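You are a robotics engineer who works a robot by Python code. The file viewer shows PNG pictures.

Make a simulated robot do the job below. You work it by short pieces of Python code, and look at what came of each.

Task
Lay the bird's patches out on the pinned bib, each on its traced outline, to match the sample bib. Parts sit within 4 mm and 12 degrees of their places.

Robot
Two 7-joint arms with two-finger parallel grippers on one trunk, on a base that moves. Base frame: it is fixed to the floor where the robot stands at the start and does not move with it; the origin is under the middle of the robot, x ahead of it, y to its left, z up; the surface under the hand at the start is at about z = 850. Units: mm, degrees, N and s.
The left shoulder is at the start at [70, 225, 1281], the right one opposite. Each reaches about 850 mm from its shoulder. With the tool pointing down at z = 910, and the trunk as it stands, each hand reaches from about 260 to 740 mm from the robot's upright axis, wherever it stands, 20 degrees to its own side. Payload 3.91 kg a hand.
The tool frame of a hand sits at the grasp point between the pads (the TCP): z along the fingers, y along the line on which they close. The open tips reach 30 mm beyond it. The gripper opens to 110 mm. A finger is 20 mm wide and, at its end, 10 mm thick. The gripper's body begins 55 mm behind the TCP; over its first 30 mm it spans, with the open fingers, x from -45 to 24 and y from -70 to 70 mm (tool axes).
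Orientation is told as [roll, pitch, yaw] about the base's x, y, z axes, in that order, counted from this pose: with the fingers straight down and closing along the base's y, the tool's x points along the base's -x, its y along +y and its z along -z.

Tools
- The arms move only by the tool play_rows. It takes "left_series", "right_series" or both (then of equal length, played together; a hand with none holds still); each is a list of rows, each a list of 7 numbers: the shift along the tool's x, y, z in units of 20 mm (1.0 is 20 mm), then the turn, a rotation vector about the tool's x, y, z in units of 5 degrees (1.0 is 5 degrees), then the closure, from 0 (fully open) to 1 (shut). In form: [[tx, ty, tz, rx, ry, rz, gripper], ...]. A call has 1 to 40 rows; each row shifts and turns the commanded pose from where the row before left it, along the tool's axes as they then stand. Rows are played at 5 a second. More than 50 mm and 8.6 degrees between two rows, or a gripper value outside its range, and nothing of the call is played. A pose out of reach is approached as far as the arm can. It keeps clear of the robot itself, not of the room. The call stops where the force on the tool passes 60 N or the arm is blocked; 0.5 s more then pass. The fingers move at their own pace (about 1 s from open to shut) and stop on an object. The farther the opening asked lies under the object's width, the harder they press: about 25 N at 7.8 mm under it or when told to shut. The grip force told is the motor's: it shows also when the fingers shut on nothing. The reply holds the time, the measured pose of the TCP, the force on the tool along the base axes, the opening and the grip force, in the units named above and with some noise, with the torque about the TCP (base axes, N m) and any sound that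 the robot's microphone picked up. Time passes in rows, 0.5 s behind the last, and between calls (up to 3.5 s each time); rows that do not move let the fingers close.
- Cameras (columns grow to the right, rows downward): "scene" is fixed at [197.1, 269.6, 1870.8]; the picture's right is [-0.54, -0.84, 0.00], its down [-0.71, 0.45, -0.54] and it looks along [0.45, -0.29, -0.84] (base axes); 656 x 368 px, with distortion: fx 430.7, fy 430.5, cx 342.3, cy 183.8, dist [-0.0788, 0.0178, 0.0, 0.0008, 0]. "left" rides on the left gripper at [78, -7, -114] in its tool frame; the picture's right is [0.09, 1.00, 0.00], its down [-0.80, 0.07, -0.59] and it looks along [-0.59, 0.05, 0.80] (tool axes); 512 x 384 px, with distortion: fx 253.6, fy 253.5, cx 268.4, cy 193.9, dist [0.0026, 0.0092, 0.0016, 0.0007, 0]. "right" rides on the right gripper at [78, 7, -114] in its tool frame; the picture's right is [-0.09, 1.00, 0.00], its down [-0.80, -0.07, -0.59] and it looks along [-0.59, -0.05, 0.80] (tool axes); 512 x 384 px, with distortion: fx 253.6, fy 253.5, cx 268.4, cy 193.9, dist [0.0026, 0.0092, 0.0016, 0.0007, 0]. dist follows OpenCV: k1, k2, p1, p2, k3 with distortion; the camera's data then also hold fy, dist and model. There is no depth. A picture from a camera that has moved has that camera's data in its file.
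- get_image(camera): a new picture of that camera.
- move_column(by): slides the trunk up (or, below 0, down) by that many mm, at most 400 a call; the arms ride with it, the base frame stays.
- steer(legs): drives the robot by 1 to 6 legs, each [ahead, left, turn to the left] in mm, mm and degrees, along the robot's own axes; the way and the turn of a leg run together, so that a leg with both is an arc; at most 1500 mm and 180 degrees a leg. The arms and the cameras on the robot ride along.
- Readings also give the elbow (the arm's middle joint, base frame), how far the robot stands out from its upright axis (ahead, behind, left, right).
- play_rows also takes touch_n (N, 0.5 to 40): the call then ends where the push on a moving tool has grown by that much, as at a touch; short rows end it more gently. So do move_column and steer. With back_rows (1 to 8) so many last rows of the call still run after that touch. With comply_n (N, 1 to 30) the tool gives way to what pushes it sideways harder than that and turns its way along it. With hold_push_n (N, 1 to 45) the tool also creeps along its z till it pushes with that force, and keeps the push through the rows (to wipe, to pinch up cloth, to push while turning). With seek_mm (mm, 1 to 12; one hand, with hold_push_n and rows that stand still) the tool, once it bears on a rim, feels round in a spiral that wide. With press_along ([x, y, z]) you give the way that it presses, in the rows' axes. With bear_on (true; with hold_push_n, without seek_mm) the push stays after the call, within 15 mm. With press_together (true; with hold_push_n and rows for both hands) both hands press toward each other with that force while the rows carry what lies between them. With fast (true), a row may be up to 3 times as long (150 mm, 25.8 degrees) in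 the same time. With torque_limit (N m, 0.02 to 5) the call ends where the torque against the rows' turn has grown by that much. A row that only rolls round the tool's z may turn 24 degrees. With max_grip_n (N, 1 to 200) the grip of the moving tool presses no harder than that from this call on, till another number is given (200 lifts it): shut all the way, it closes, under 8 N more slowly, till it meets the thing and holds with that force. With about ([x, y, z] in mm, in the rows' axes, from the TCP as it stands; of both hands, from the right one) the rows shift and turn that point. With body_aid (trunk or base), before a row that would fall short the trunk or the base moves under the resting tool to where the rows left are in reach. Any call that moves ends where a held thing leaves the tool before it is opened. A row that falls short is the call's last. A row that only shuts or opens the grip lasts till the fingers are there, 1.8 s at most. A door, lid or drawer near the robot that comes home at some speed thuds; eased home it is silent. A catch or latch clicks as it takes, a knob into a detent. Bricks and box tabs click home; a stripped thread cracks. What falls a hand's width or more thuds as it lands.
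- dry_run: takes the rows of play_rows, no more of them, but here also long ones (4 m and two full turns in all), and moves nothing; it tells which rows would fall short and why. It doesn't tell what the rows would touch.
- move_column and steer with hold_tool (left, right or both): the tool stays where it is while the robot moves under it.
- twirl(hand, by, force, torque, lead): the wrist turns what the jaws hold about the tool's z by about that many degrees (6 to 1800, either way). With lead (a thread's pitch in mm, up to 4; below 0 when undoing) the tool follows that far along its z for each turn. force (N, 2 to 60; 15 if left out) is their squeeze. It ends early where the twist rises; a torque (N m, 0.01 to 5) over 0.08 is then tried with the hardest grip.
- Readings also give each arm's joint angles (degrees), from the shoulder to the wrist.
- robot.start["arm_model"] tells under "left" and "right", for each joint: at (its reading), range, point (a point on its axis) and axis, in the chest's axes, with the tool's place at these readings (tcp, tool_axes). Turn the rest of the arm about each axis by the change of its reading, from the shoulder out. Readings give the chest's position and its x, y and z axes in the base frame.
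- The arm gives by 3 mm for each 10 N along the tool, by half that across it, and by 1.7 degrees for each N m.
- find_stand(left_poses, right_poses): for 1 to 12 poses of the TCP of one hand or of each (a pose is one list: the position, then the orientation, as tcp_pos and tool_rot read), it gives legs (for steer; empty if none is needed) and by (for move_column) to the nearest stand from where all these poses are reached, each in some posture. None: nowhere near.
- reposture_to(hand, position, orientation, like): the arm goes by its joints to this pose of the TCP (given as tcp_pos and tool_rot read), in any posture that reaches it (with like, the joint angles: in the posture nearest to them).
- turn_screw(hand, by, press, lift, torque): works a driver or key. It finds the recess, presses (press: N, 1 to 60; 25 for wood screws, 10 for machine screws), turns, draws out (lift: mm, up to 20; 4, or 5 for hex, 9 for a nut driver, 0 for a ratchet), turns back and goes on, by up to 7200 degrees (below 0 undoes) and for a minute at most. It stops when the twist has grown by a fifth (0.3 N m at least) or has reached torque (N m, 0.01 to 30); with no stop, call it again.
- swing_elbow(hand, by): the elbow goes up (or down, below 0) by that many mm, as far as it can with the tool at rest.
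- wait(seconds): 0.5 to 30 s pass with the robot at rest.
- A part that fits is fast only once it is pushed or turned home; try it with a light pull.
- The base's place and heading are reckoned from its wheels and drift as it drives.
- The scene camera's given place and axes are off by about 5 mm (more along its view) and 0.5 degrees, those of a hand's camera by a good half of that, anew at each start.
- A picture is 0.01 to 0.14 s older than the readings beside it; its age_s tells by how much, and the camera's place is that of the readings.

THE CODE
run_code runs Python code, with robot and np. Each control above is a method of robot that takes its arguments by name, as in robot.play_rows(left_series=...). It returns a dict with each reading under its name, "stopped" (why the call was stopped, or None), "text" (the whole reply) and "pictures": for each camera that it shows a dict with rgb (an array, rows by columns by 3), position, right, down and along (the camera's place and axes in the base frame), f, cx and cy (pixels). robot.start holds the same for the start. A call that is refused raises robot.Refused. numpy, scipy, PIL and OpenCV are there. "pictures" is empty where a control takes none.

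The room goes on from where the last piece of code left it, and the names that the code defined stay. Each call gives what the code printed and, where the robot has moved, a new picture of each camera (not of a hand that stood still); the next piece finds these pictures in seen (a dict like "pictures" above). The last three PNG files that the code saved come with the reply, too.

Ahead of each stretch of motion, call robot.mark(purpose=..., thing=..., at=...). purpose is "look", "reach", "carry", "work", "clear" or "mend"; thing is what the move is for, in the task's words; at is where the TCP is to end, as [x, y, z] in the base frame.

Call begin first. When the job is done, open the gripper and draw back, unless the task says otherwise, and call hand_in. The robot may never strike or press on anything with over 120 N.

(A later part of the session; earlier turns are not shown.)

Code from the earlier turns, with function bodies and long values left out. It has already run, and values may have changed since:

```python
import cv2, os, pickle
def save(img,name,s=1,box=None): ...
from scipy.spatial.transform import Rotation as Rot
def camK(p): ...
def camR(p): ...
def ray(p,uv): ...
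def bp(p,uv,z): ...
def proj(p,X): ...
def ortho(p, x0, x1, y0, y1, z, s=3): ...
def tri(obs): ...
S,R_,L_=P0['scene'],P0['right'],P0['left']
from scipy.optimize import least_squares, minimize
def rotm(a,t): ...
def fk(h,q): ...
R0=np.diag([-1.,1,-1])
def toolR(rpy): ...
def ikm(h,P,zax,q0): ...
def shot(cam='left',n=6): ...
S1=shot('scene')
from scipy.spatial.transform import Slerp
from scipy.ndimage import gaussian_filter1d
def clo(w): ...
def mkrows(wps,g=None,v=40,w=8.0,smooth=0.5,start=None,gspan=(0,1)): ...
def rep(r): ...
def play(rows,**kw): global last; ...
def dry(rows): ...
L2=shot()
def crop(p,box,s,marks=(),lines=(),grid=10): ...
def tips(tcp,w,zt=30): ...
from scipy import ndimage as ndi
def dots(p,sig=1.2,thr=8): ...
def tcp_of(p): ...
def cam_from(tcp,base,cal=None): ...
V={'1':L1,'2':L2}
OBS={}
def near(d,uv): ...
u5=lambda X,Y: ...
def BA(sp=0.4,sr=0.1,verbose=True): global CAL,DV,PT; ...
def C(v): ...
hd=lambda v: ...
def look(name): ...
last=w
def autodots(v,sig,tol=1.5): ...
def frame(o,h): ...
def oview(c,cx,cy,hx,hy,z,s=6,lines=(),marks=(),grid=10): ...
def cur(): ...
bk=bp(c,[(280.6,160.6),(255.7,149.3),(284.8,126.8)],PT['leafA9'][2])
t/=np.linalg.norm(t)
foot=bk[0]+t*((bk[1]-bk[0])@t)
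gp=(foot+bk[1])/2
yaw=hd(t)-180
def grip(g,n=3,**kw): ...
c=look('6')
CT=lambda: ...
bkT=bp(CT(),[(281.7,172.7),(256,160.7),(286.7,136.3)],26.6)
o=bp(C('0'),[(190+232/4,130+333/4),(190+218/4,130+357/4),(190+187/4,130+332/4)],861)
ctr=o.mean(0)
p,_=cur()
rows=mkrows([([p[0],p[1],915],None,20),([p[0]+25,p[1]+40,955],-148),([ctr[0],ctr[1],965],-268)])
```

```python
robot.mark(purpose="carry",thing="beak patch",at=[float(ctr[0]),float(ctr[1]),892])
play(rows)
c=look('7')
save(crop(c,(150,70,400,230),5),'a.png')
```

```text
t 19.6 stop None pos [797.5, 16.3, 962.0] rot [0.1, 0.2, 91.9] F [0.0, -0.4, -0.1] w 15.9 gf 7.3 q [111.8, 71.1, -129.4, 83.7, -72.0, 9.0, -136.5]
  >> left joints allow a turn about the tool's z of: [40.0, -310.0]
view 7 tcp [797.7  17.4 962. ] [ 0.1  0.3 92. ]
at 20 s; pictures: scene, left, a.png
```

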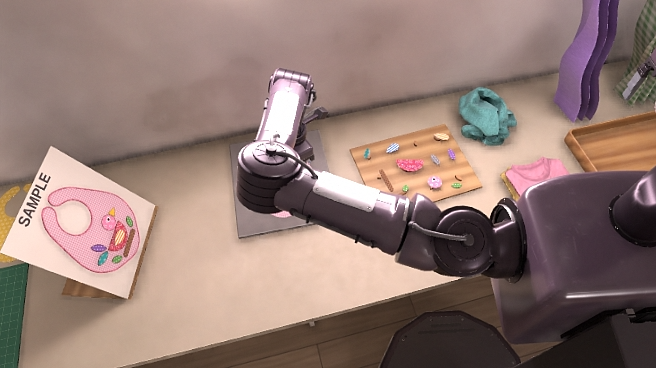

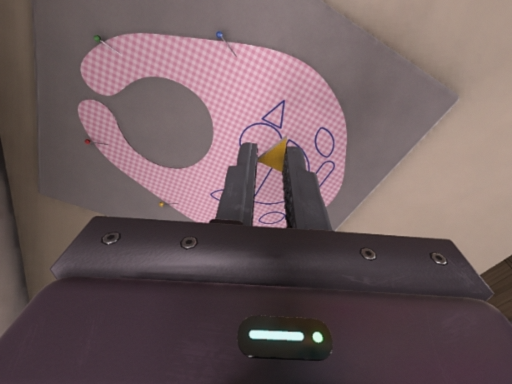

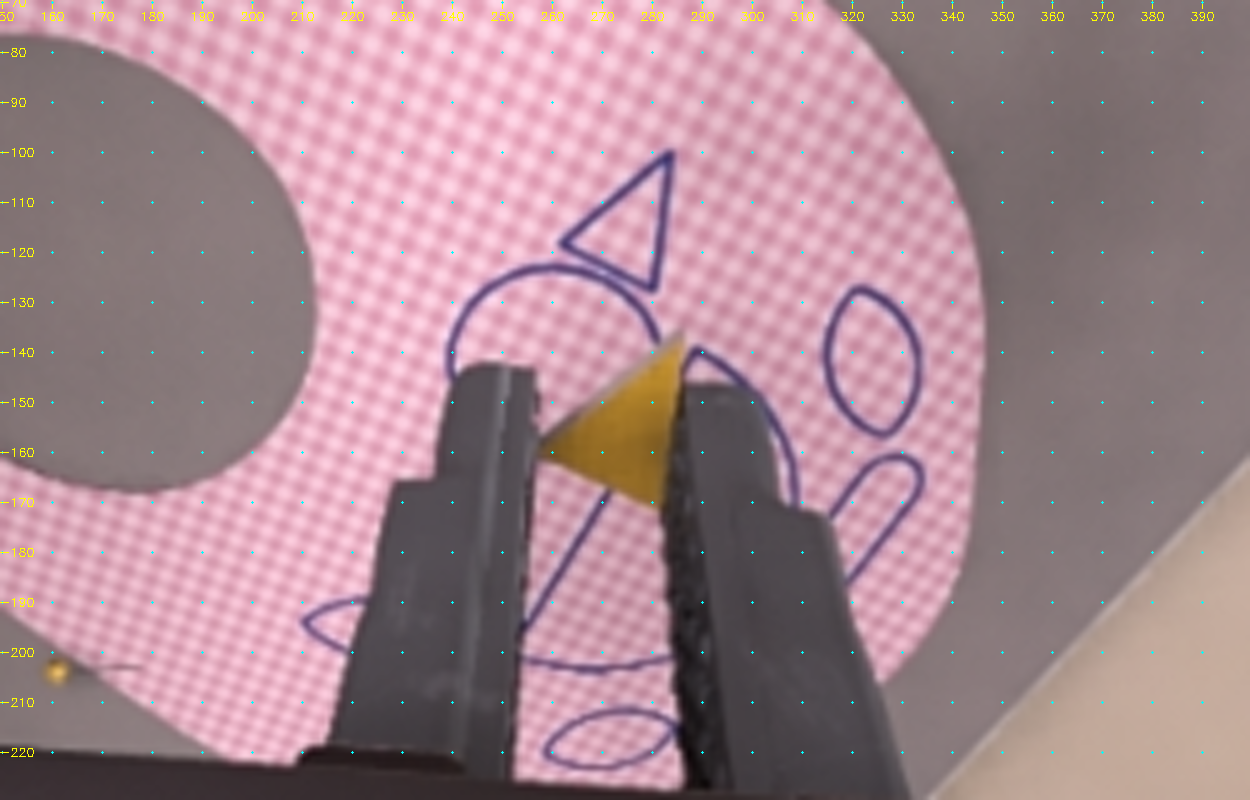

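```python
uv=[(280.3,127.8),(261.7,118.3),(284,99.8)]
for z in (858,862,866,870):
    o=bp(c,uv,z); print(z,o.ravel(),[round(np.linalg.norm(o[i]-o[i-1]),1) for i in range(3)])
u0=lambda X,Y:(190+(X+.5)/4-.5,130+(Y+.5)/4-.5)
print(tri([(c,uv[2]),(C('0'),u0(188,332))]), tri([(c,(458,97)),(C('0'),u0(150,84))]))
S7=shot('scene')
save(crop(S7,(340,115,490,225),8,grid=0),'b.png')
def fit2d(A,B):
    a=A[:,:2]-A[:,:2].mean(0); b=B[:,:2]-B[:,:2].mean(0)
    th=np.arctan2((a[:,0]*b[:,1]-a[:,1]*b[:,0]).sum(),(a*b).sum()); R=rotm([0,0,1],th)[:2,:2]
    return B[:,:2].mean(0)-R@A[:,:2].mean(0),np.degrees(th)
o=bp(c,uv,863); print(fit2d(bkT@R0,o))
```

```text
858 [786.7  25.2 858.  804.   18.6 858.  787.3   0.7 858. ] [np.float64(24.5), np.float64(18.6), np.float64(24.5)]
862 [787.1  23.6 862.  804.1  17.2 862.  787.7  -0.4 862. ] [np.float64(24.0), np.float64(18.2), np.float64(24.1)]
866 [787.5  22.  866.  804.2  15.7 866.  788.1  -1.5 866. ] [np.float64(23.6), np.float64(17.9), np.float64(23.6)]
870 [787.9  20.5 870.  804.3  14.3 870.  788.5  -2.7 870. ] [np.float64(23.1), np.float64(17.5), np.float64(23.2)]
(array([788. ,  -0.2, 863. ]), [0.5, 0.5]) (array([646.3, -19.1, 859.4]), [0.1, 0.1])
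(array([795.7,  16.3]), np.float64(91.24135163370731))
at 20 s; pictures: b.png
```

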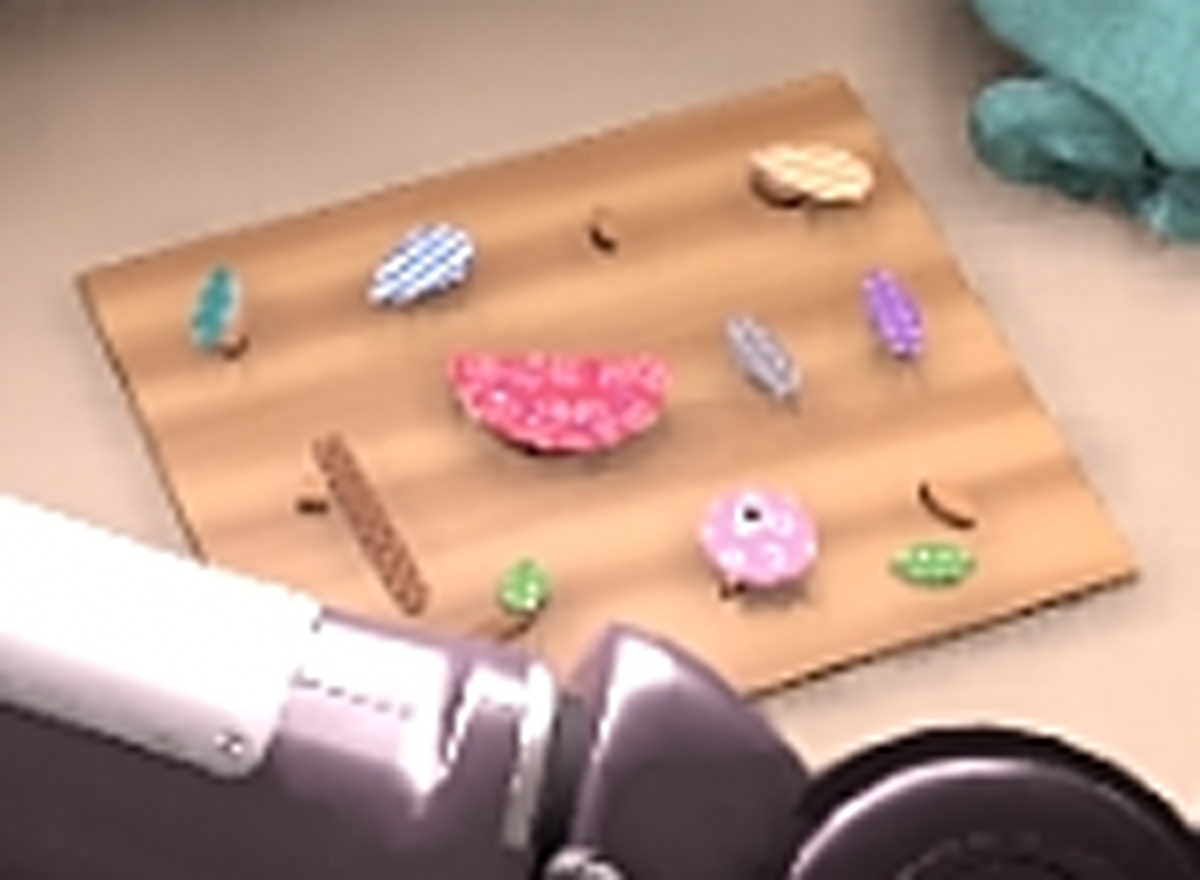

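```python
play(mkrows([([795.7,16.5,915],91.2,25),([795.7,16.5,905],91.2,8)]))
c=look('8')
save(crop(c,(210,100,370,220),7,lines=[proj(c,bp(C('7'),uv,862))]),'a.png')
```

```text
t 21.5 stop None pos [796.2, 13.6, 903.8] rot [0.1, -0.2, 90.7] F [-0.1, 0.0, 0.7] w 15.9 gf 7.6 q [97.3, 69.2, -122.3, 80.2, -65.3, 6.6, -137.5]
  >> left joints allow a turn about the tool's z of: [40.0, -310.0]
view 8 tcp [797.2  14.4 902.6] [ 0.1 -0.  90.8]
at 22 s; pictures: scene, left, a.png
```

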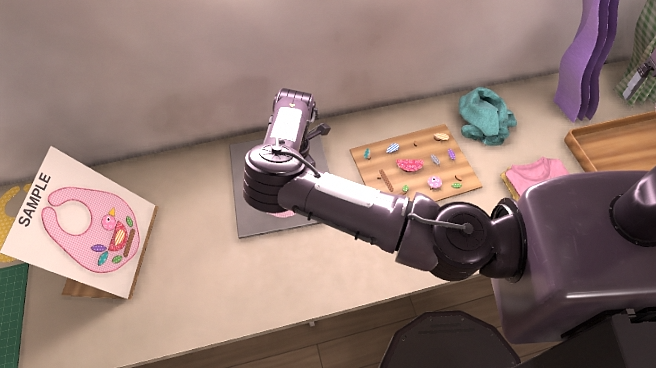

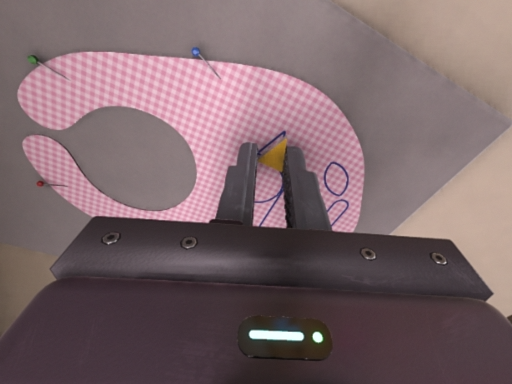

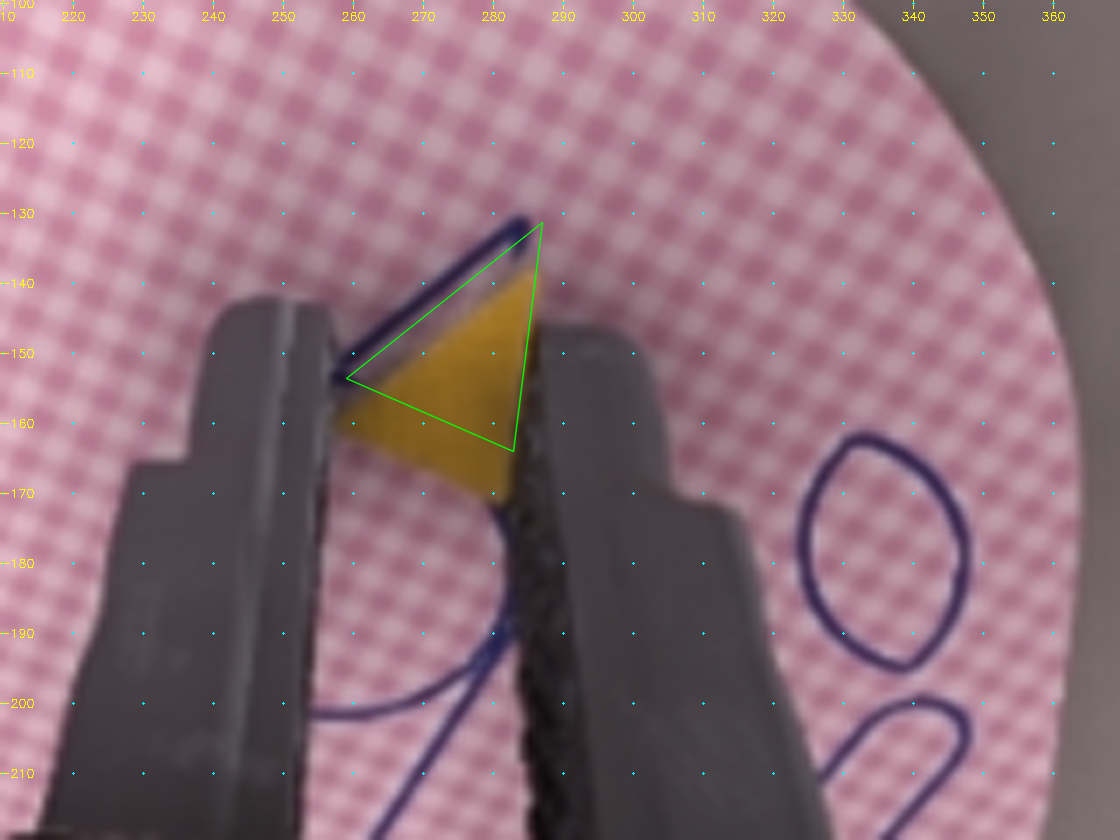

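```python
def settle(s=0.8):
    global last
    last=robot.wait(seconds=s); rep(last)
settle(1.0); c=look('8')
save(crop(c,(210,100,370,220),7,lines=[proj(c,bp(C('7'),uv,862))]),'a.png')
```

```text
t 22.5 stop None pos [795.1, 13.4, 904.3] rot [0.1, -0.2, 90.7] F [0.7, 0.4, 0.4] w 15.9 gf 7.3 q [97.5, 69.5, -122.3, 80.5, -65.5, 6.5, -137.5]
view 8 tcp [795.6  14.1 904.5] [ 0.1 -0.  91. ]
at 23 s; pictures: scene, a.png
```

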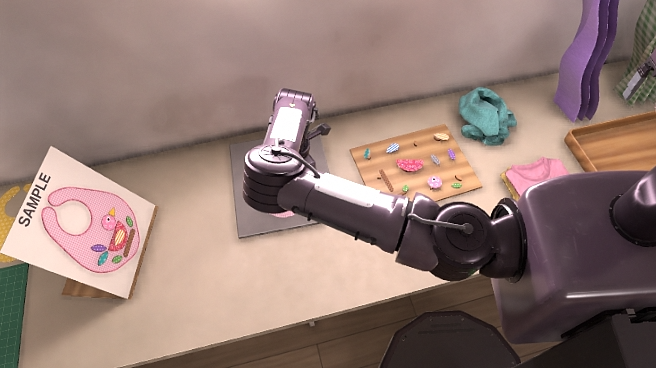

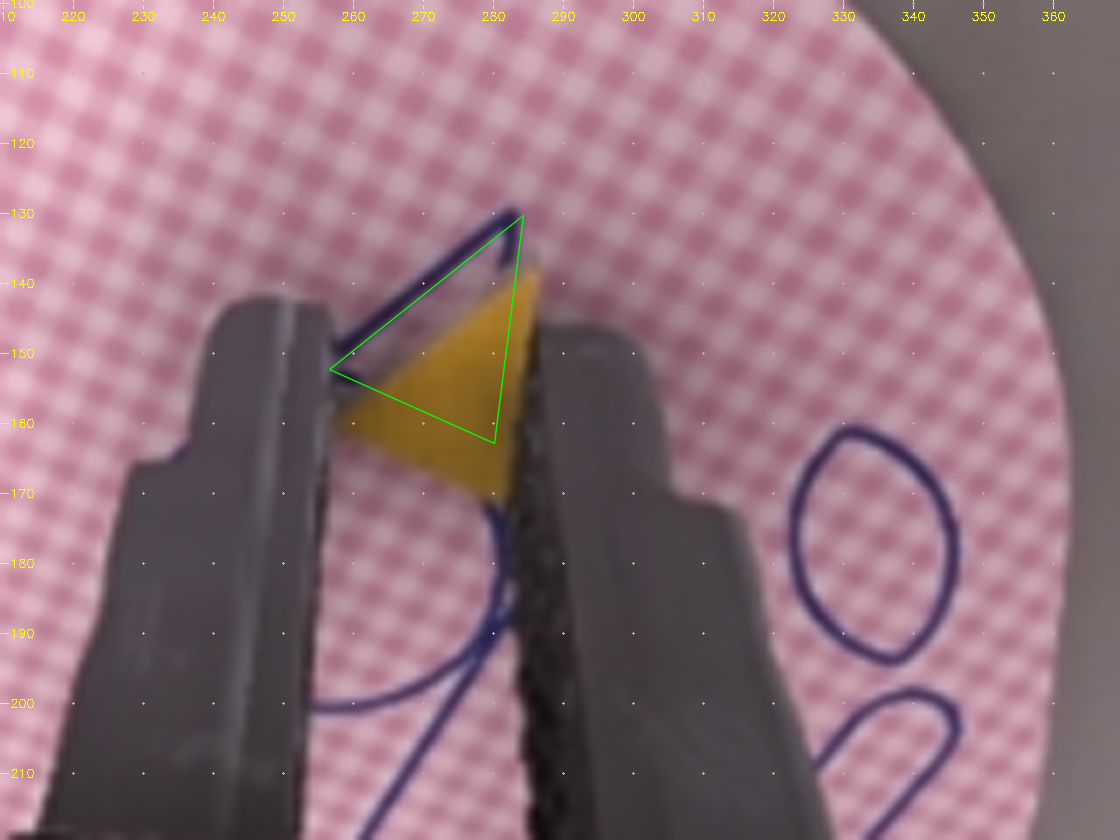

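```python
def match(ca,cb,X,half=7,rng=2.5,s=4):
    a=ortho(ca,X[0]-half,X[0]+half+1e-6,X[1]-half,X[1]+half+1e-6,X[2],s).astype(np.float32)
    H=half+rng
    b=ortho(cb,X[0]-H,X[0]+H+1e-6,X[1]-H,X[1]+H+1e-6,X[2],s).astype(np.float32)
    m=cv2.matchTemplate(b,a,cv2.TM_CCOEFF_NORMED); v,u=np.unravel_index(m.argmax(),m.shape)
    if min(v,u)==0 or v==m.shape[0]-1 or u==m.shape[1]-1: return None,0
    du=(m[v,u-1]-m[v,u+1])/2/(m[v,u-1]+m[v,u+1]-2*m[v,u]); dv=(m[v-1,u]-m[v+1,u])/2/(m[v-1,u]+m[v+1,u]-2*m[v,u])
    return np.array([X[0]+rng-(v+dv)/s,X[1]+rng-(u+du)/s,X[2]]),m.max()
ca,cb=C('7'),C('8')
for i,q in enumerate([(322,127),(326,158),(225,100),(250,75),(290,80),(315,100),(200,65),(160,55),(120,60),(225,130),(250,105)]):
    X=bp(ca,[q],862)[0]; Y,sc=match(ca,cb,X)
    if sc>0.8: OBS[f'bib{i}']={'7':q,'8':proj(cb,Y)[0]}; print(X,Y-X,round(float(sc),2))
BA()
print(np.array([PT[k] for k in PT if k.startswith('bib')]))
```

```text
[751.1  18.4 862. ] [ 0.6 -0.3  0. ] 0.97
[739.8  47.7 862. ] [ 0.5 -0.2  0. ] 0.98
[835.6   5.6 862. ] [ 0.9 -0.2  0. ] 0.89
[816.8 -15.7 862. ] [ 0.8 -0.4  0. ] 0.86
[785.5 -15.9 862. ] [ 0.7 -0.4  0. ] 0.94
[762.5  -3.4 862. ] [ 0.7 -0.4  0. ] 0.88
[854.9 -18.  862. ] [ 0.9 -0.3  0. ] 0.99
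[884.  -21.1 862. ] [ 1.  -0.3  0. ] 0.99
[835.   31.5 862. ] [ 0.9 -0.2  0. ] 0.81
cal [-1.05, -1.27, 1.75, -0.1, 0.04, -0.05, 0.76, -0.08] rms 0.28219793851609604 max 1.4448784701636608
1 [0.25, 0.01, 0.13, 0.01, -0.1, -0.01]
2 [-0.1, 0.35, -0.58, 0.03, 0.04, 0.03]
3 [-0.43, -0.16, 0.01, 0.0, 0.01, -0.02]
4 [0.26, -0.18, 0.36, -0.01, -0.03, -0.01]
7 [0.3, -0.19, -0.01, -0.02, -0.03, -0.0]
8 [-0.3, 0.19, 0.01, 0.01, 0.01, 0.0]
fing [ 0.1  0.   0.2 -0.1 -0.   0.  -0.2 -0.1  0.3  0.6 -0.  -0.2 -0.3 -0.1]
[[751.8  17.8 863.1]
 [740.6  46.8 863.2]
 [835.8   4.9 863.6]
 [817.2 -16.2 863. ]
 [786.  -16.3 862.9]
 [763.   -3.8 862.6]
 [855.  -18.6 863.7]
 [883.8 -21.6 863.7]
 [835.2  30.6 863.6]]
at 23 s; pictures: none, as the robot has not moved
```

```python
ZB=863.1
oBeak=bp(C('7'),uv,ZB)
bkT=bp(CT(),[(281.7,172.7),(256,160.2),(286.7,136.8)],26.6)
xy,yw=fit2d(bkT@R0,oBeak); print(xy,yw)
def down(xy,R,z0,tn=2.0,over=4):
    rows=mkrows([([xy[0],xy[1],z0+5],R,3.0),([xy[0],xy[1],z0-over],R,1.2)],smooth=0.01)
    return play(rows,touch_n=tn)
down(xy+[-0.1,-0.3],yw,ZB+30)
c=look('9')
save(crop(c,(230,115,320,205),10,lines=[proj(c,oBeak)]),'a.png')
t,R=c['T']; print((bkT@R.T+t)-oBeak)
```

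```text
[796.  16.] 91.96039597917199
t 24.9 stop stopped in row 9 (left hand): the force on the tool changed by as much as was asked; the commanded pose now lies on the row's line, as far along as the tool got pos [795.5, 15.0, 893.9] rot [-0.1, 0.0, 91.7] F [0.2, -0.2, 0.7] w 15.9 gf 7.6 q [95.6, 69.1, -122.2, 79.7, -63.4, 6.5, -136.8]
  >> left joints allow a turn about the tool's z of: [40.0, -310.0]
  >> stopped in row 9 (left hand): the force on the tool changed by as much as was asked; the commanded pose now lies on the row's line, as far along as the tool got
view 9 tcp [796.4  15.4 893.2] [-0.1  0.2 91.7]
[[ 0.3 -0.1  3.4]
 [ 0.6 -0.9  3.5]
 [ 0.5 -1.   3.5]]
at 25 s; pictures: scene, left, a.png
```

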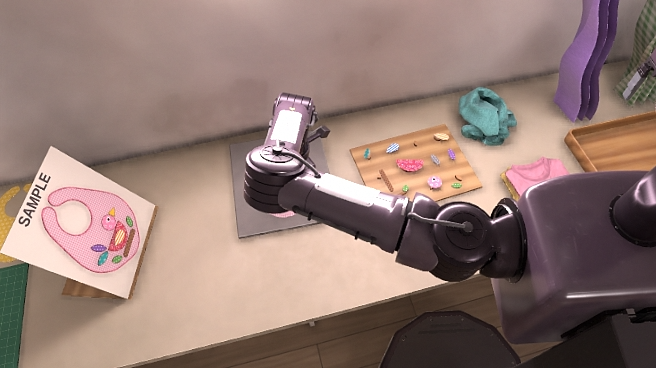

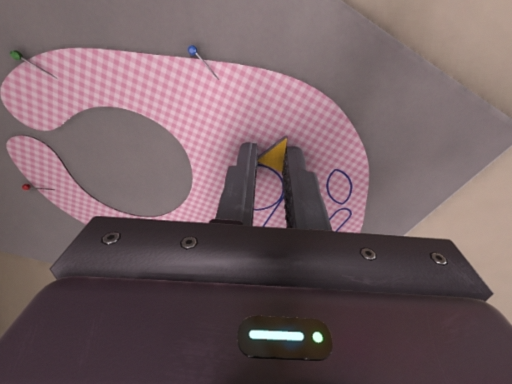

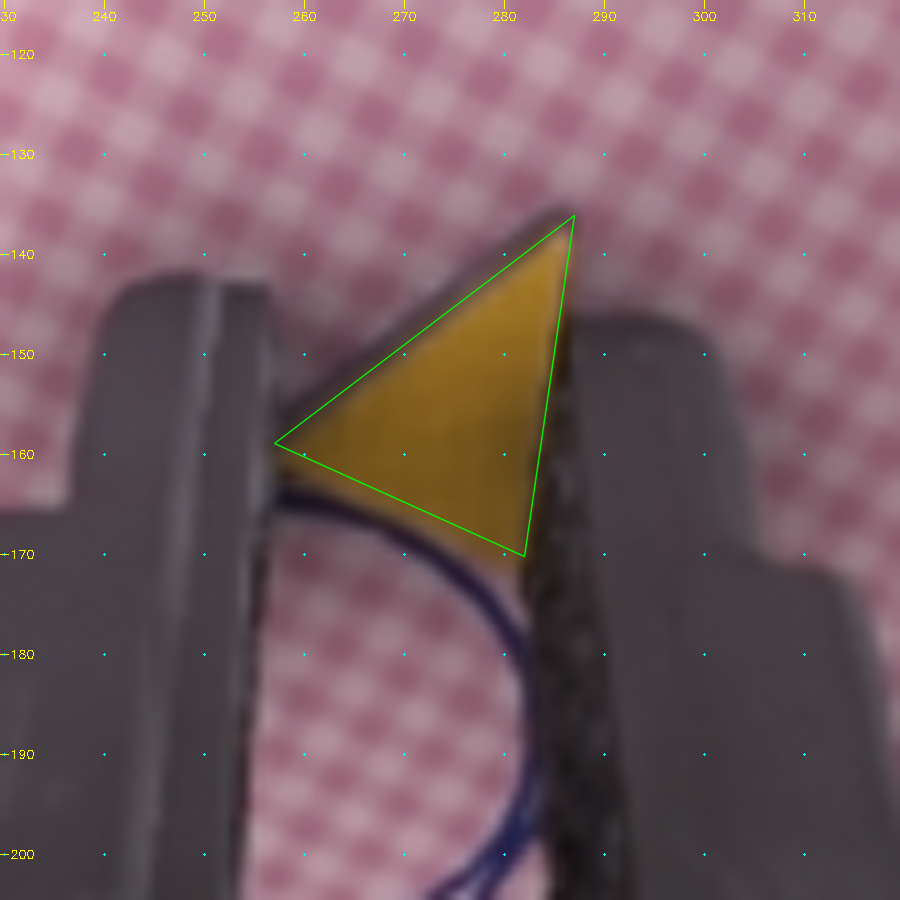

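```python
Sx=shot('scene',12)
save(crop(Sx,(84,200,144,272),14),'a.png')
save(np.hstack([oview(C('0'),795,70,75,90,ZB,4,grid=20),oview(R_,795,70,75,90,ZB,4,grid=20)]),'b.png')
save(np.hstack([oview(C(v),598,-298,35,35,867.8,7) for v in '012']),'c.png')
```

```text
at 25 s; pictures: a.png, b.png, c.png
```

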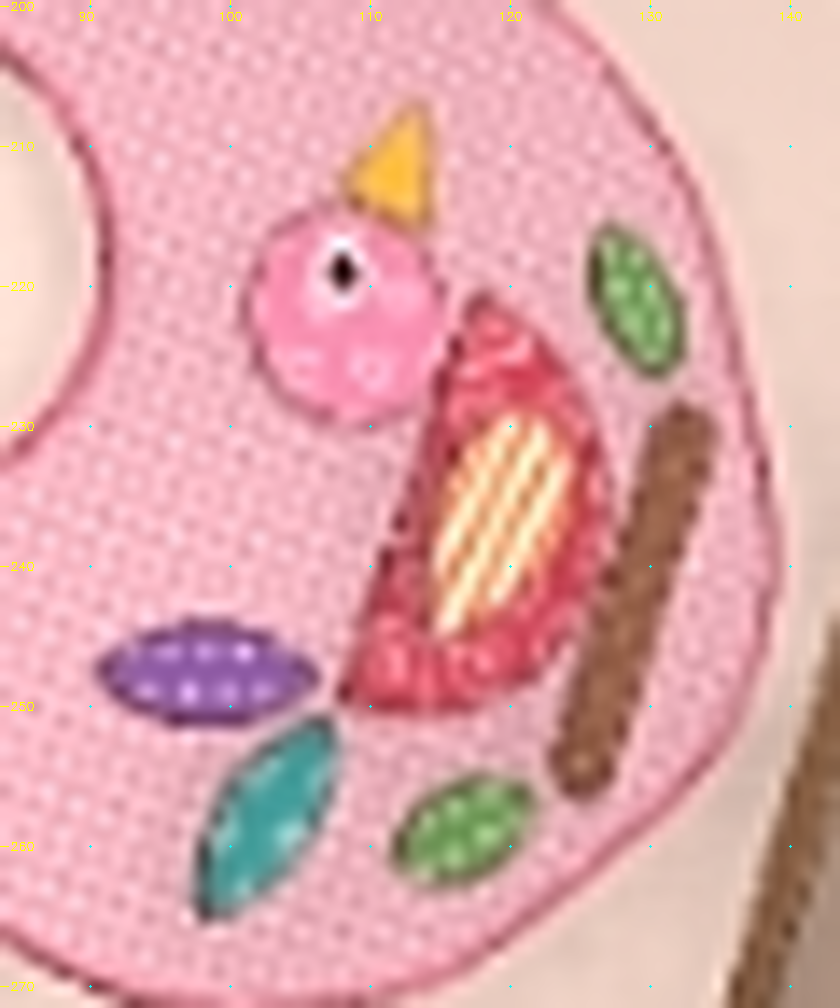

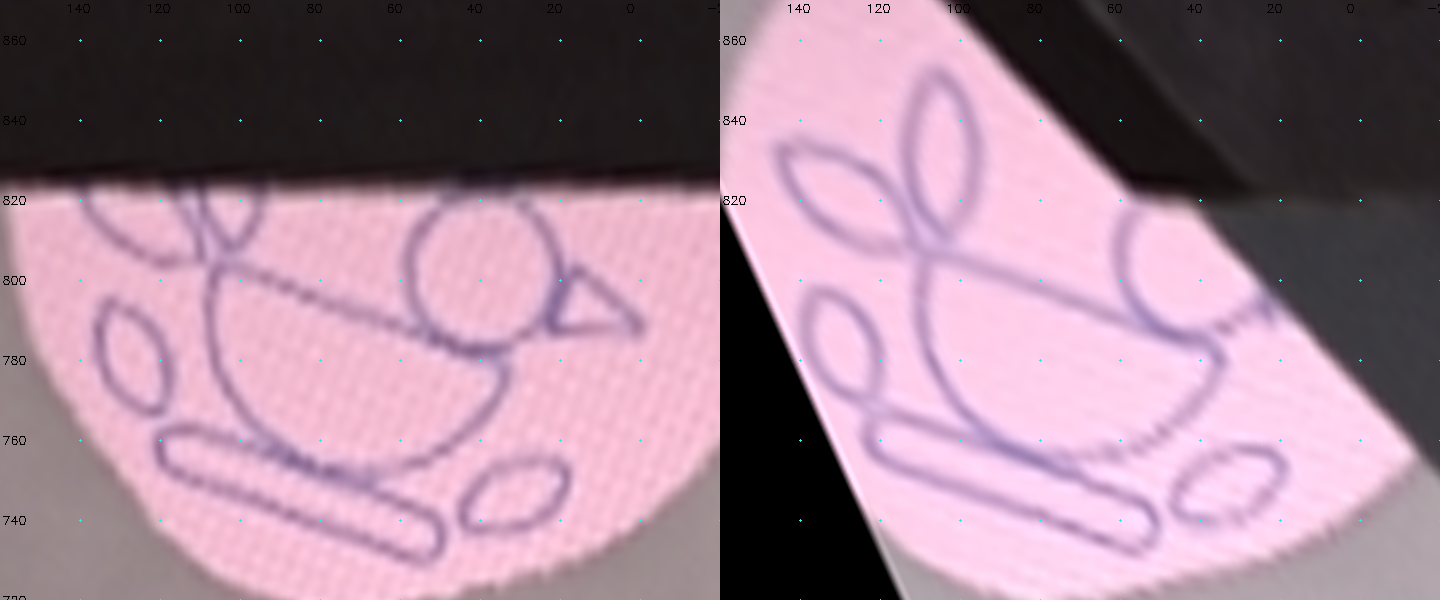

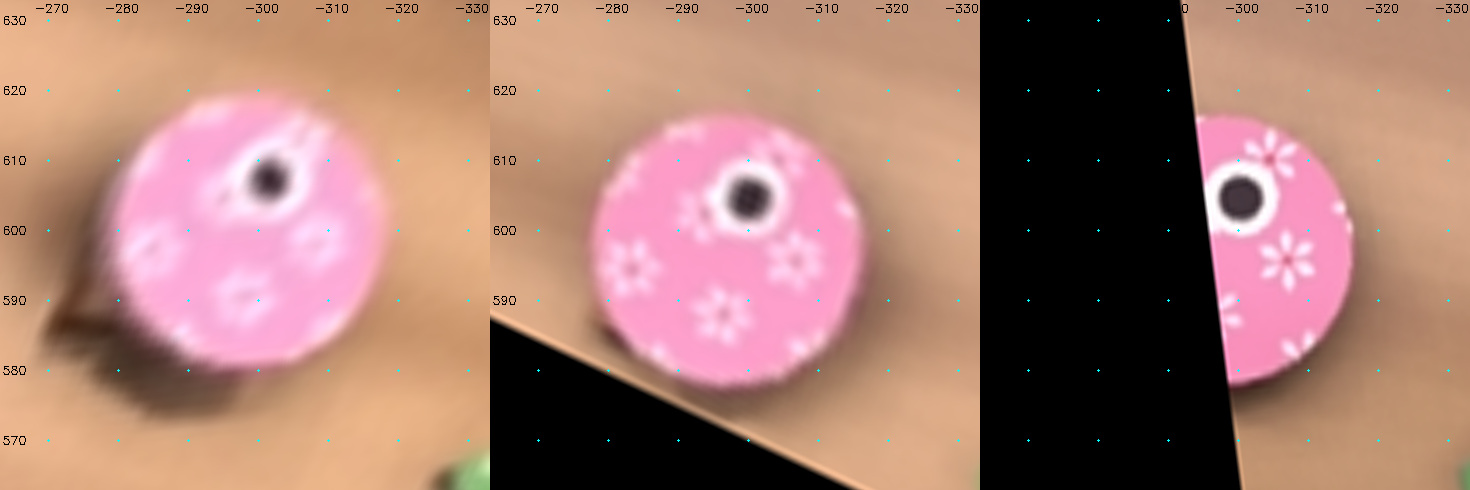

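```python
su=np.array([(113.6,206.2),(117.7,220.3),(107.6,249.9),(129,221.1),(116.7,258.9),(108.2,222.1),(98.3,247.6),(102.5,258),(128.7,242.4)])
sb=np.array([(787.8,-0.7),(780,32.5),(805,105.5),(746.5,31.3),(780.7,126.5),(802,38.5),(829,102),(818,125),(746.5,85)])
Hs,_=cv2.findHomography(su,sb)
ph=lambda H,x:cv2.perspectiveTransform(np.array(x,float).reshape(-1,1,2),H).reshape(-1,2)
print(ph(Hs,su)-sb)
g=Sx['rgb'][216:223,105:112].astype(float)[...,0]; wgt=np.clip(215-g,0,None); vv,uu=np.mgrid[216:223,105:112]
eye=[(wgt*uu).sum()/wgt.sum(),(wgt*vv).sum()/wgt.sum()]; print(eye); e=ph(Hs,[eye])[0]
s=7; xs=860-(np.arange(140*s)+.5)/s; ys=150-(np.arange(160*s)+.5)/s; Y,X=np.meshgrid(ys,xs)
m=ph(np.linalg.inv(Hs),np.c_[X.ravel(),Y.ravel()]).astype(np.float32)
so=cv2.remap(Sx['rgb'],m[:,0].reshape(X.shape),m[:,1].reshape(X.shape),cv2.INTER_CUBIC)
ang=np.linspace(0,2*np.pi,90,endpoint=False)
def circ(cx,cy,r,z=0): return np.c_[cx+r*np.cos(ang),cy+r*np.sin(ang),np.full(len(ang),z)]
gs=ndi.gaussian_filter(so[...,0].astype(float),2)
fn=lambda x:ndi.map_coordinates(gs,[(860-circ(*x)[:,0])*s-.5,(150-circ(*x)[:,1])*s-.5],order=1).mean()
x=minimize(fn,[802,38.5,19.5],method='Nelder-Mead',options={'initial_simplex':np.array([802,38.5,19.5])+np.r_[np.zeros((1,3)),np.eye(3)*.5]}).x
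print(x,e,e-x[:2],hd(e-x[:2]))
cv2.circle(so,(int((150-x[1])*s),int((860-x[0])*s)),int(x[2]*s),(0,200,0),1)
save(so,'a.png')
```

```text
[[ 0.9  0.1]
 [-2.2 -0.2]
 [-0.1  0.1]
 [-0.1  0. ]
 [ 0.   0.3]
 [ 1.   0.5]
 [-0.4 -0.9]
 [ 0.1  0.4]
 [ 0.8 -0.4]]
[np.float64(108.02822580645162), np.float64(218.9233870967742)]
[801.8  39.2  19. ] [803.4  31.4] [ 1.6 -7.7] -78.13328373052433
at 25 s; pictures: a.png
```

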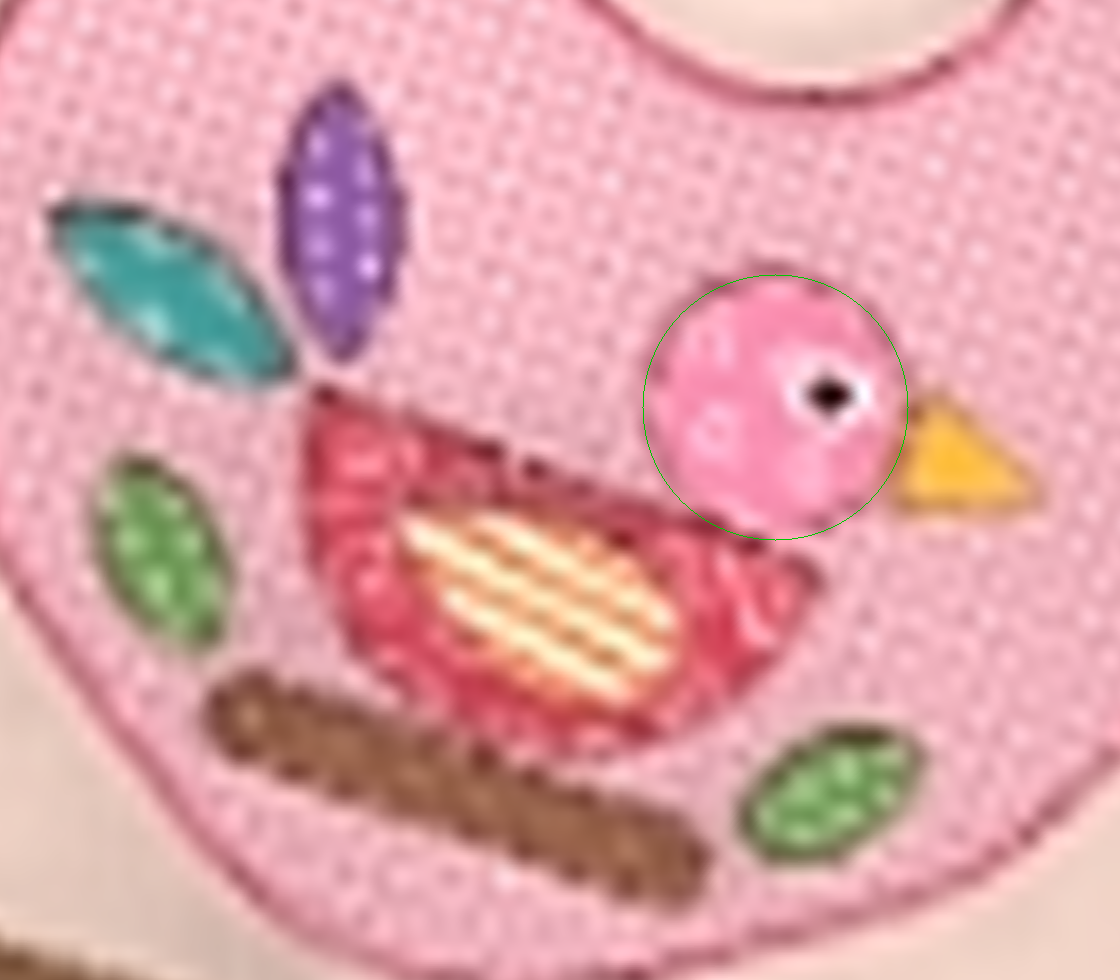

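```python
def release(wd):
    p,R=cur()
    return play([[0,0,0,0,0,0,clo(wd)]])
def travel(dst,R,wd=None,zc=945,zup=18):
    p,Rc=cur(); dst=np.array(dst,float)
    R=R if np.ndim(R)==2 else toolR([0,0,R])
    sl=Slerp([0,1],Rot.from_matrix([Rc,R])); 
    a=p+(dst-p)*0.1; b=p+(dst-p)*0.9
    wps=[([p[0],p[1],p[2]+zup],None,14),([a[0],a[1],zc],sl(0.1).as_matrix(),32),([b[0],b[1],max(zc,dst[2])],sl(0.92).as_matrix(),42),(dst,R,18)]
    return mkrows(wps,g=None if wd is None else clo(wd),gspan=(0.25,1))
robot.mark(purpose="clear",thing="beak patch",at=[796,15,915])
release(25)
c=look('10'); save(crop(c,(230,115,320,205),6,lines=[proj(c,oBeak)]),'b.png')
rows=travel([597,-297,920],-233,52); dry(rows)
robot.mark(purpose="reach",thing="head patch",at=[597,-297,894])
play(rows); settle(); c=look('11')
save(oview(c,598,-298,40,40,867.7,10),'a.png')
```

```text
t 25.4 stop None pos [795.5, 14.6, 893.8] rot [-0.1, 0.0, 91.7] F [-0.5, 0.3, 0.0] w 24.9 gf 0.0 q [95.6, 69.0, -122.2, 79.6, -63.5, 6.6, -136.7]
  >> left joints allow a turn about the tool's z of: [40.0, -310.0]
view 10 tcp [796.4  15.1 893.1] [-0.1  0.2 91.7]
14 every row is in reach
t 29.4 stop None pos [597.2, -297.8, 918.8] rot [-0.2, -0.4, 127.3] F [0.8, 0.4, -0.2] w 52.1 gf 0.1 q [92.2, 31.7, -111.6, 102.7, -70.0, -2.7, -42.6]
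  >> left joints allow a turn about the tool's z of: [140.0, -220.0]
t 30.2 stop None pos [597.4, -297.7, 919.3] rot [-0.2, -0.4, 127.3] F [1.3, 0.2, 0.7] w 52.1 gf 0.0 q [92.3, 31.8, -111.6, 102.7, -70.0, -2.6, -42.6]
view 11 tcp [ 597.8 -297.3  920.1] [ -0.3  -0.3 127.4]
at 30 s; pictures: scene, left, b.png, a.png
```

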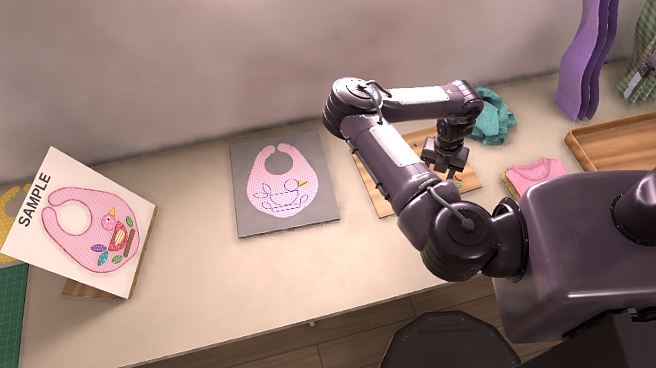

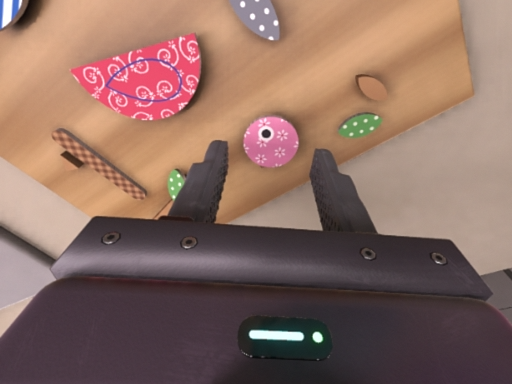

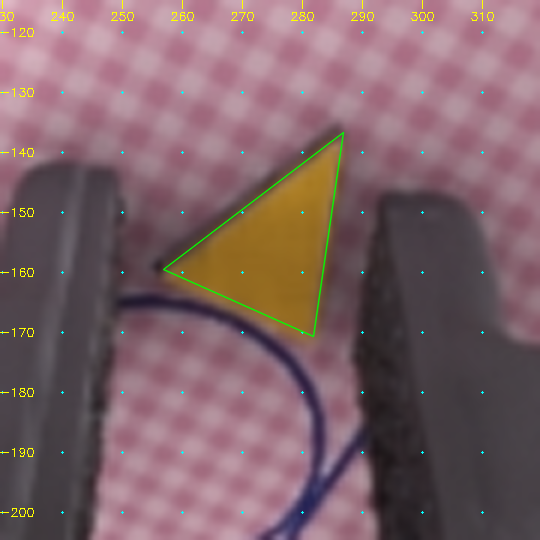

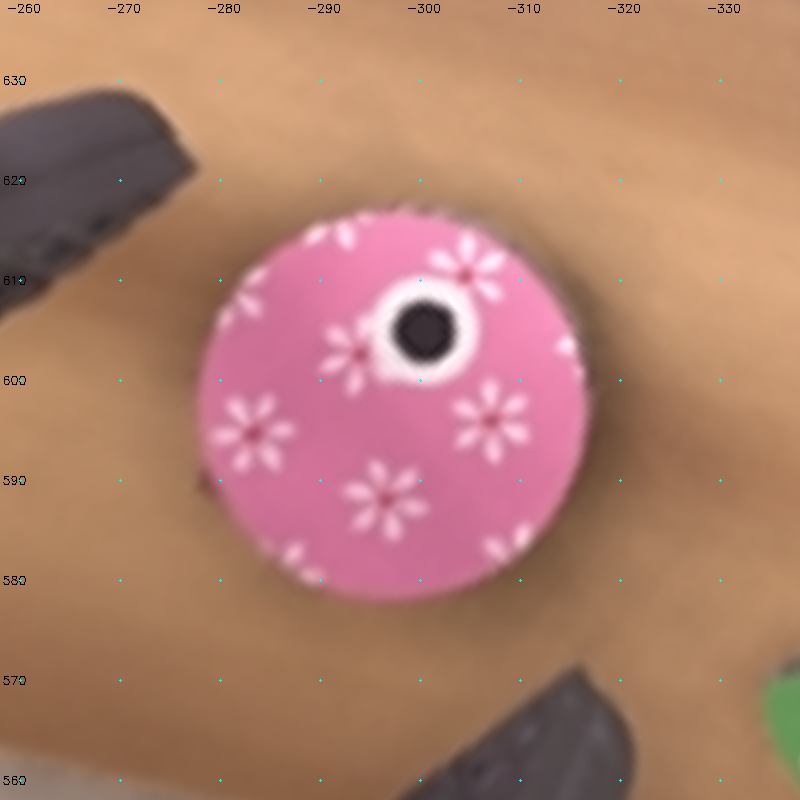

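```python
autodots('11',1.7,2.0)
for i,X in enumerate([(604.9,-300.4),(596,-307),(588,-296.6),(594.7,-283.3),(685,-280),(695,-262),(675,-298)]):
    X=np.array([*X,867.7]); o={'11':proj(c,X)[0]}
    for v in ['1','2']:
        if proj(C(v),X)[0][1]<8: continue
        Y,sc=match(c,C(v),X,half=4.5)
        if sc>0.75: o[v]=proj(C(v),Y)[0]
    OBS[f'hb{i}']=o
BA(); print(np.array([PT[k] for k in PT if k.startswith('hb')]), PT['leafA9'],PT['grey96'])
c=C('11')
def edgefit(c,X0,z,rmin,rmax,fn,n=72):
    out=[]
    for a in np.linspace(0,2*np.pi,n,endpoint=False):
        rr=np.arange(rmin,rmax,0.1); X=np.c_[X0[0]+rr*np.cos(a),X0[1]+rr*np.sin(a),np.full(len(rr),z)]
        q=proj(c,X); val=ndi.map_coordinates(fn(c['rgb'].astype(float)),[q[:,1],q[:,0]],order=1)
        d=-gaussian_filter1d(val,4,order=1); i=d.argmax(); out.append([*X[i],d[i]])
    return np.array(out)
def fitcirc(E,x0):
    s=least_squares(lambda x:np.linalg.norm(E[:,:2]-x[:2],axis=1)-x[2],x0,loss='cauchy',f_scale=0.3); return s.x
hc=fitcirc(edgefit(c,(597.5,-297.3),867.7,17,22,lambda im:im[...,2]),[597.5,-297.3,19.5]); print(hc)
# pattern match against the sample
gy,gx=np.mgrid[-16:16.1:0.5,-16:16.1:0.5]; mk=np.hypot(gx,gy)<16
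def samp(im,q): return np.stack([ndi.map_coordinates(im[...,k].astype(float),[q[:,1],q[:,0]],order=1) for k in range(3)],1)
bl=cv2.GaussianBlur(c['rgb'],(0,0),1.9)
A=samp(bl,proj(c,np.c_[hc[0]+gx[mk],hc[1]+gy[mk],np.full(mk.sum(),867.7)])); A-=A.mean(0)
def sc_(x):
    P=np.c_[gx[mk],gy[mk]]@rotm([0,0,1],np.radians(x[2]))[:2,:2].T+x[:2]
    B=samp(so,np.c_[(150-P[:,1])*7-.5,(860-P[:,0])*7-.5]); B-=B.mean(0); return -(A*B).sum()/np.linalg.norm(A)/np.linalg.norm(B)
x0=np.array([801.8,39.2,-56]); s_=minimize(sc_,x0,method='Nelder-Mead',options={'initial_simplex':x0+np.r_[np.zeros((1,3)),np.diag([.5,.5,4])]}); print(s_.x,s_.fun)
def lower(P,R,**kw):
    return play(mkrows([([P[0],P[1],P[2]+4],R,9),(P,R,2.5)],smooth=0.01),**kw)
lower([hc[0],hc[1],894.3],127)
c=look('12')
```

```text
matched 11
cal [-1.4, -0.97, 2.4, -0.1, -0.05, -0.01, 0.57, -0.11] rms 0.28890202466163234 max 1.2718724630002167
1 [0.19, -0.04, 0.18, 0.01, -0.08, -0.02]
2 [-0.04, 0.34, -0.44, 0.03, 0.03, 0.05]
3 [-0.41, -0.2, 0.19, 0.01, 0.01, -0.0]
4 [0.51, -0.22, 0.49, -0.01, -0.05, 0.0]
7 [0.28, -0.2, -0.01, -0.02, -0.03, -0.0]
8 [-0.28, 0.2, 0.01, 0.01, 0.01, 0.0]
11 [-0.21, 0.14, -0.46, 0.02, 0.02, -0.05]
fing [ 0.1 -0.  -0.1 -0.3 -0.2  0.  -0.4 -0.1  0.2  0.7  0.1 -0.3 -0.2 -0.1]
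[[ 604.8 -300.6  868.4]
 [ 596.  -307.1  868.3]
 [ 588.2 -296.8  868.4]
 [ 594.9 -283.7  868.6]
 [ 684.1 -280.7  868.6]
 [ 694.  -262.9  868.6]
 [ 674.2 -298.3  868.1]] [ 559.  -351.2  861.2] [ 660.7 -344.8  867.8]
[ 597.3 -297.3   19.2]
[802.2  39.4 -57. ] -0.781194169745685
t 31.5 stop None pos [597.8, -297.5, 892.4] rot [-0.1, 0.1, 126.8] F [-0.5, 0.6, 0.7] w 52.1 gf 0.1 q [89.3, 31.1, -113.1, 100.5, -66.9, -5.1, -44.7]
  >> left joints allow a turn about the tool's z of: [140.0, -220.0]
view 12 tcp [ 598.2 -296.7  893. ] [ -0.1   0.3 126.8]
at 32 s; pictures: scene, left
```

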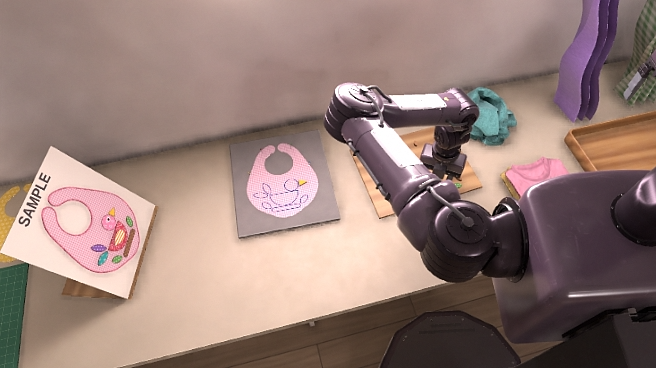

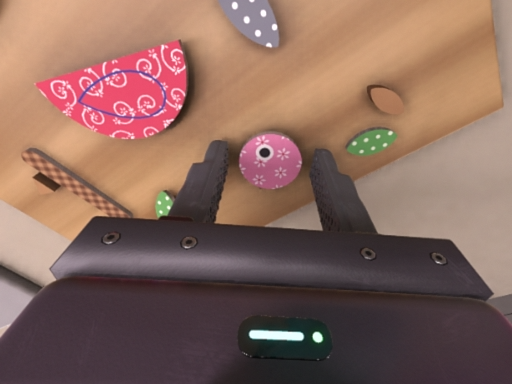

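```python
def grip(d=(0,0,0),n=3,N=8):
    p,R=cur(); dd=R.T@np.array(d,float)/20
    return play([[*map(float,dd),0,0,0,1.0]]+[[0,0,0,0,0,0,1.0]]*(n-1),max_grip_n=N)
grip((-0.5,-0.4,1.0))
c=look('13')
h2=fitcirc(edgefit(c,hc,868.2,16,23,lambda im:im[...,2]),hc); print(h2)
save(oview(c,598,-298,30,30,868.2,10,lines=[circ(*h2)]),'a.png')
def linefit(c,P,z,rng=2.5):
    # snap a closed curve to the dark traced line
    T=np.roll(P,-1,0)-np.roll(P,1,0); N=np.c_[T[:,1],-T[:,0]]; N/=np.linalg.norm(N,axis=1)[:,None]
    im=c['rgb'].astype(float); out=[]; rr=np.arange(-rng,rng+.01,0.1)
    for p,n in zip(P,N):
        X=np.c_[p[:2]+rr[:,None]*n,np.full(len(rr),z)]; v=samp(im,proj(c,X))
        d=gaussian_filter1d(v[:,0],3); i=d.argmin()
        if 4<i<len(rr)-5 and min(d[0],d[-1])-d[i]>25 and min(d[0],d[-1])>125 and v[i,2]>v[i,0]-12: out.append(X[i])
    return np.array(out)
ZB=np.mean([PT[k][2] for k in PT if k.startswith('bib')]); print(ZB)
for v in ['7','8','9','10']:
    E=linefit(C(v),circ(802,38.5,19.3),ZB); print(v,len(E),least_squares(lambda x:np.linalg.norm(E[:,:2]-x,axis=1)-19.2,[802,38.5],loss='cauchy',f_scale=0.3).x)
```

```text
t 32.6 stop None pos [598.2, -297.7, 892.6] rot [0.3, 0.0, 126.8] F [-0.7, -0.3, -0.3] w 40.1 gf 0.2 q [89.4, 31.3, -112.9, 100.4, -66.9, -4.6, -45.0]
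  >> left joints allow a turn about the tool's z of: [140.0, -220.0]
view 13 tcp [ 598.5 -297.4  892.7] [  0.3   0.1 126.8]
[ 598.5 -297.7   19. ]
862.6508474361644
7 23 [802.7  40. ]
8 14 [802.3  39.2]
9 14 [803.3  39. ]
10 22 [802.7  38.9]
at 33 s; pictures: scene, left, a.png
```

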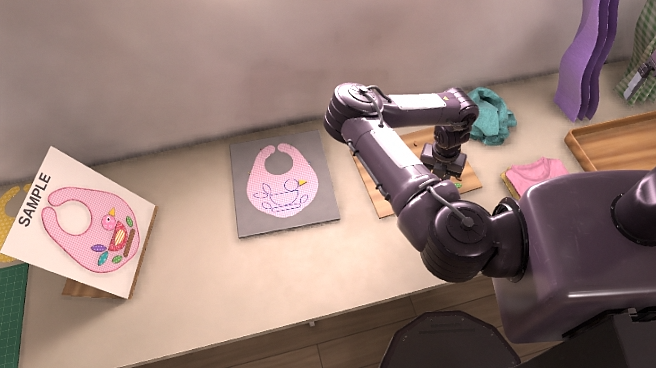

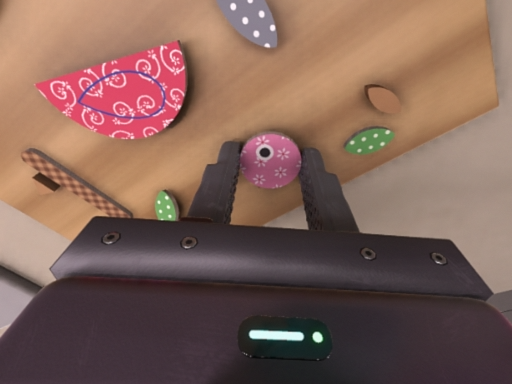

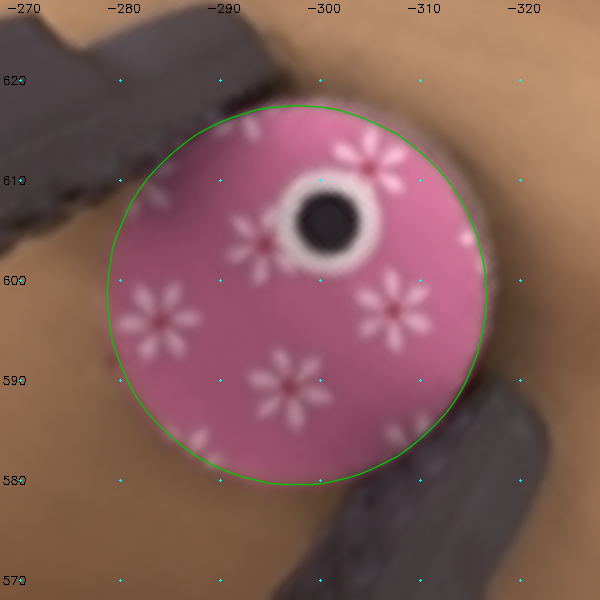

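```python
settle(0.6); c=look('13')
assert last['left_finger_force']>4
zt=c['T'][0][2]-868.2; print('top in tool z',zt)
rows=travel([802.6,39.2,912],126.8-57); dry(rows)
robot.mark(purpose="carry",thing="head patch",at=[802.6,39.2,893])
play(rows); settle(); c=look('14')
def inhand(c):
    # same picture, seen in an upright frame at the TCP (yaw 0)
    return cam_from((np.zeros(3),R0),c)
h=inhand(c); hh=fitcirc(edgefit(h,(0,0),-zt,16,23,lambda im:im[...,0]-im[...,1]),[0,0,19]); print(hh)
save(oview(h,0,0,30,30,-zt,8,lines=[circ(*hh)]),'b.png')
save(oview(c,800,70,70,85,ZB,6,lines=[circ(802.6,39.2,19.2),oBeak]),'a.png')
```

```text
t 33.3 stop None pos [598.7, -297.3, 892.6] rot [0.2, -0.1, 126.8] F [0.6, 0.5, 0.8] w 37.1 gf 6.6 q [89.4, 31.2, -112.9, 100.3, -67.0, -4.5, -45.0]
view 13 tcp [ 597.3 -296.7  893. ] [  0.3   0.1 126.7]
top in tool z 24.83813469862264
15 every row is in reach
t 37.4 stop None pos [804.2, 36.3, 912.2] rot [0.2, -0.2, 70.2] F [0.5, -0.7, 1.0] w 37.1 gf 6.3 q [103.0, 70.3, -128.6, 78.7, -64.9, 9.1, -160.9]
  >> left joints allow a turn about the tool's z of: [10.0, -340.0]
t 38.2 stop None pos [804.2, 36.4, 912.1] rot [0.2, -0.2, 70.2] F [0.2, -1.2, 0.0] w 37.1 gf 6.6 q [103.0, 70.3, -128.6, 78.7, -64.9, 9.1, -160.9]
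view 14 tcp [804.7  39.1 913.6] [ 0.1 -0.  70.4]
[ 0.1  0.1 18.9]
at 38 s; pictures: scene, left, b.png, a.png
```

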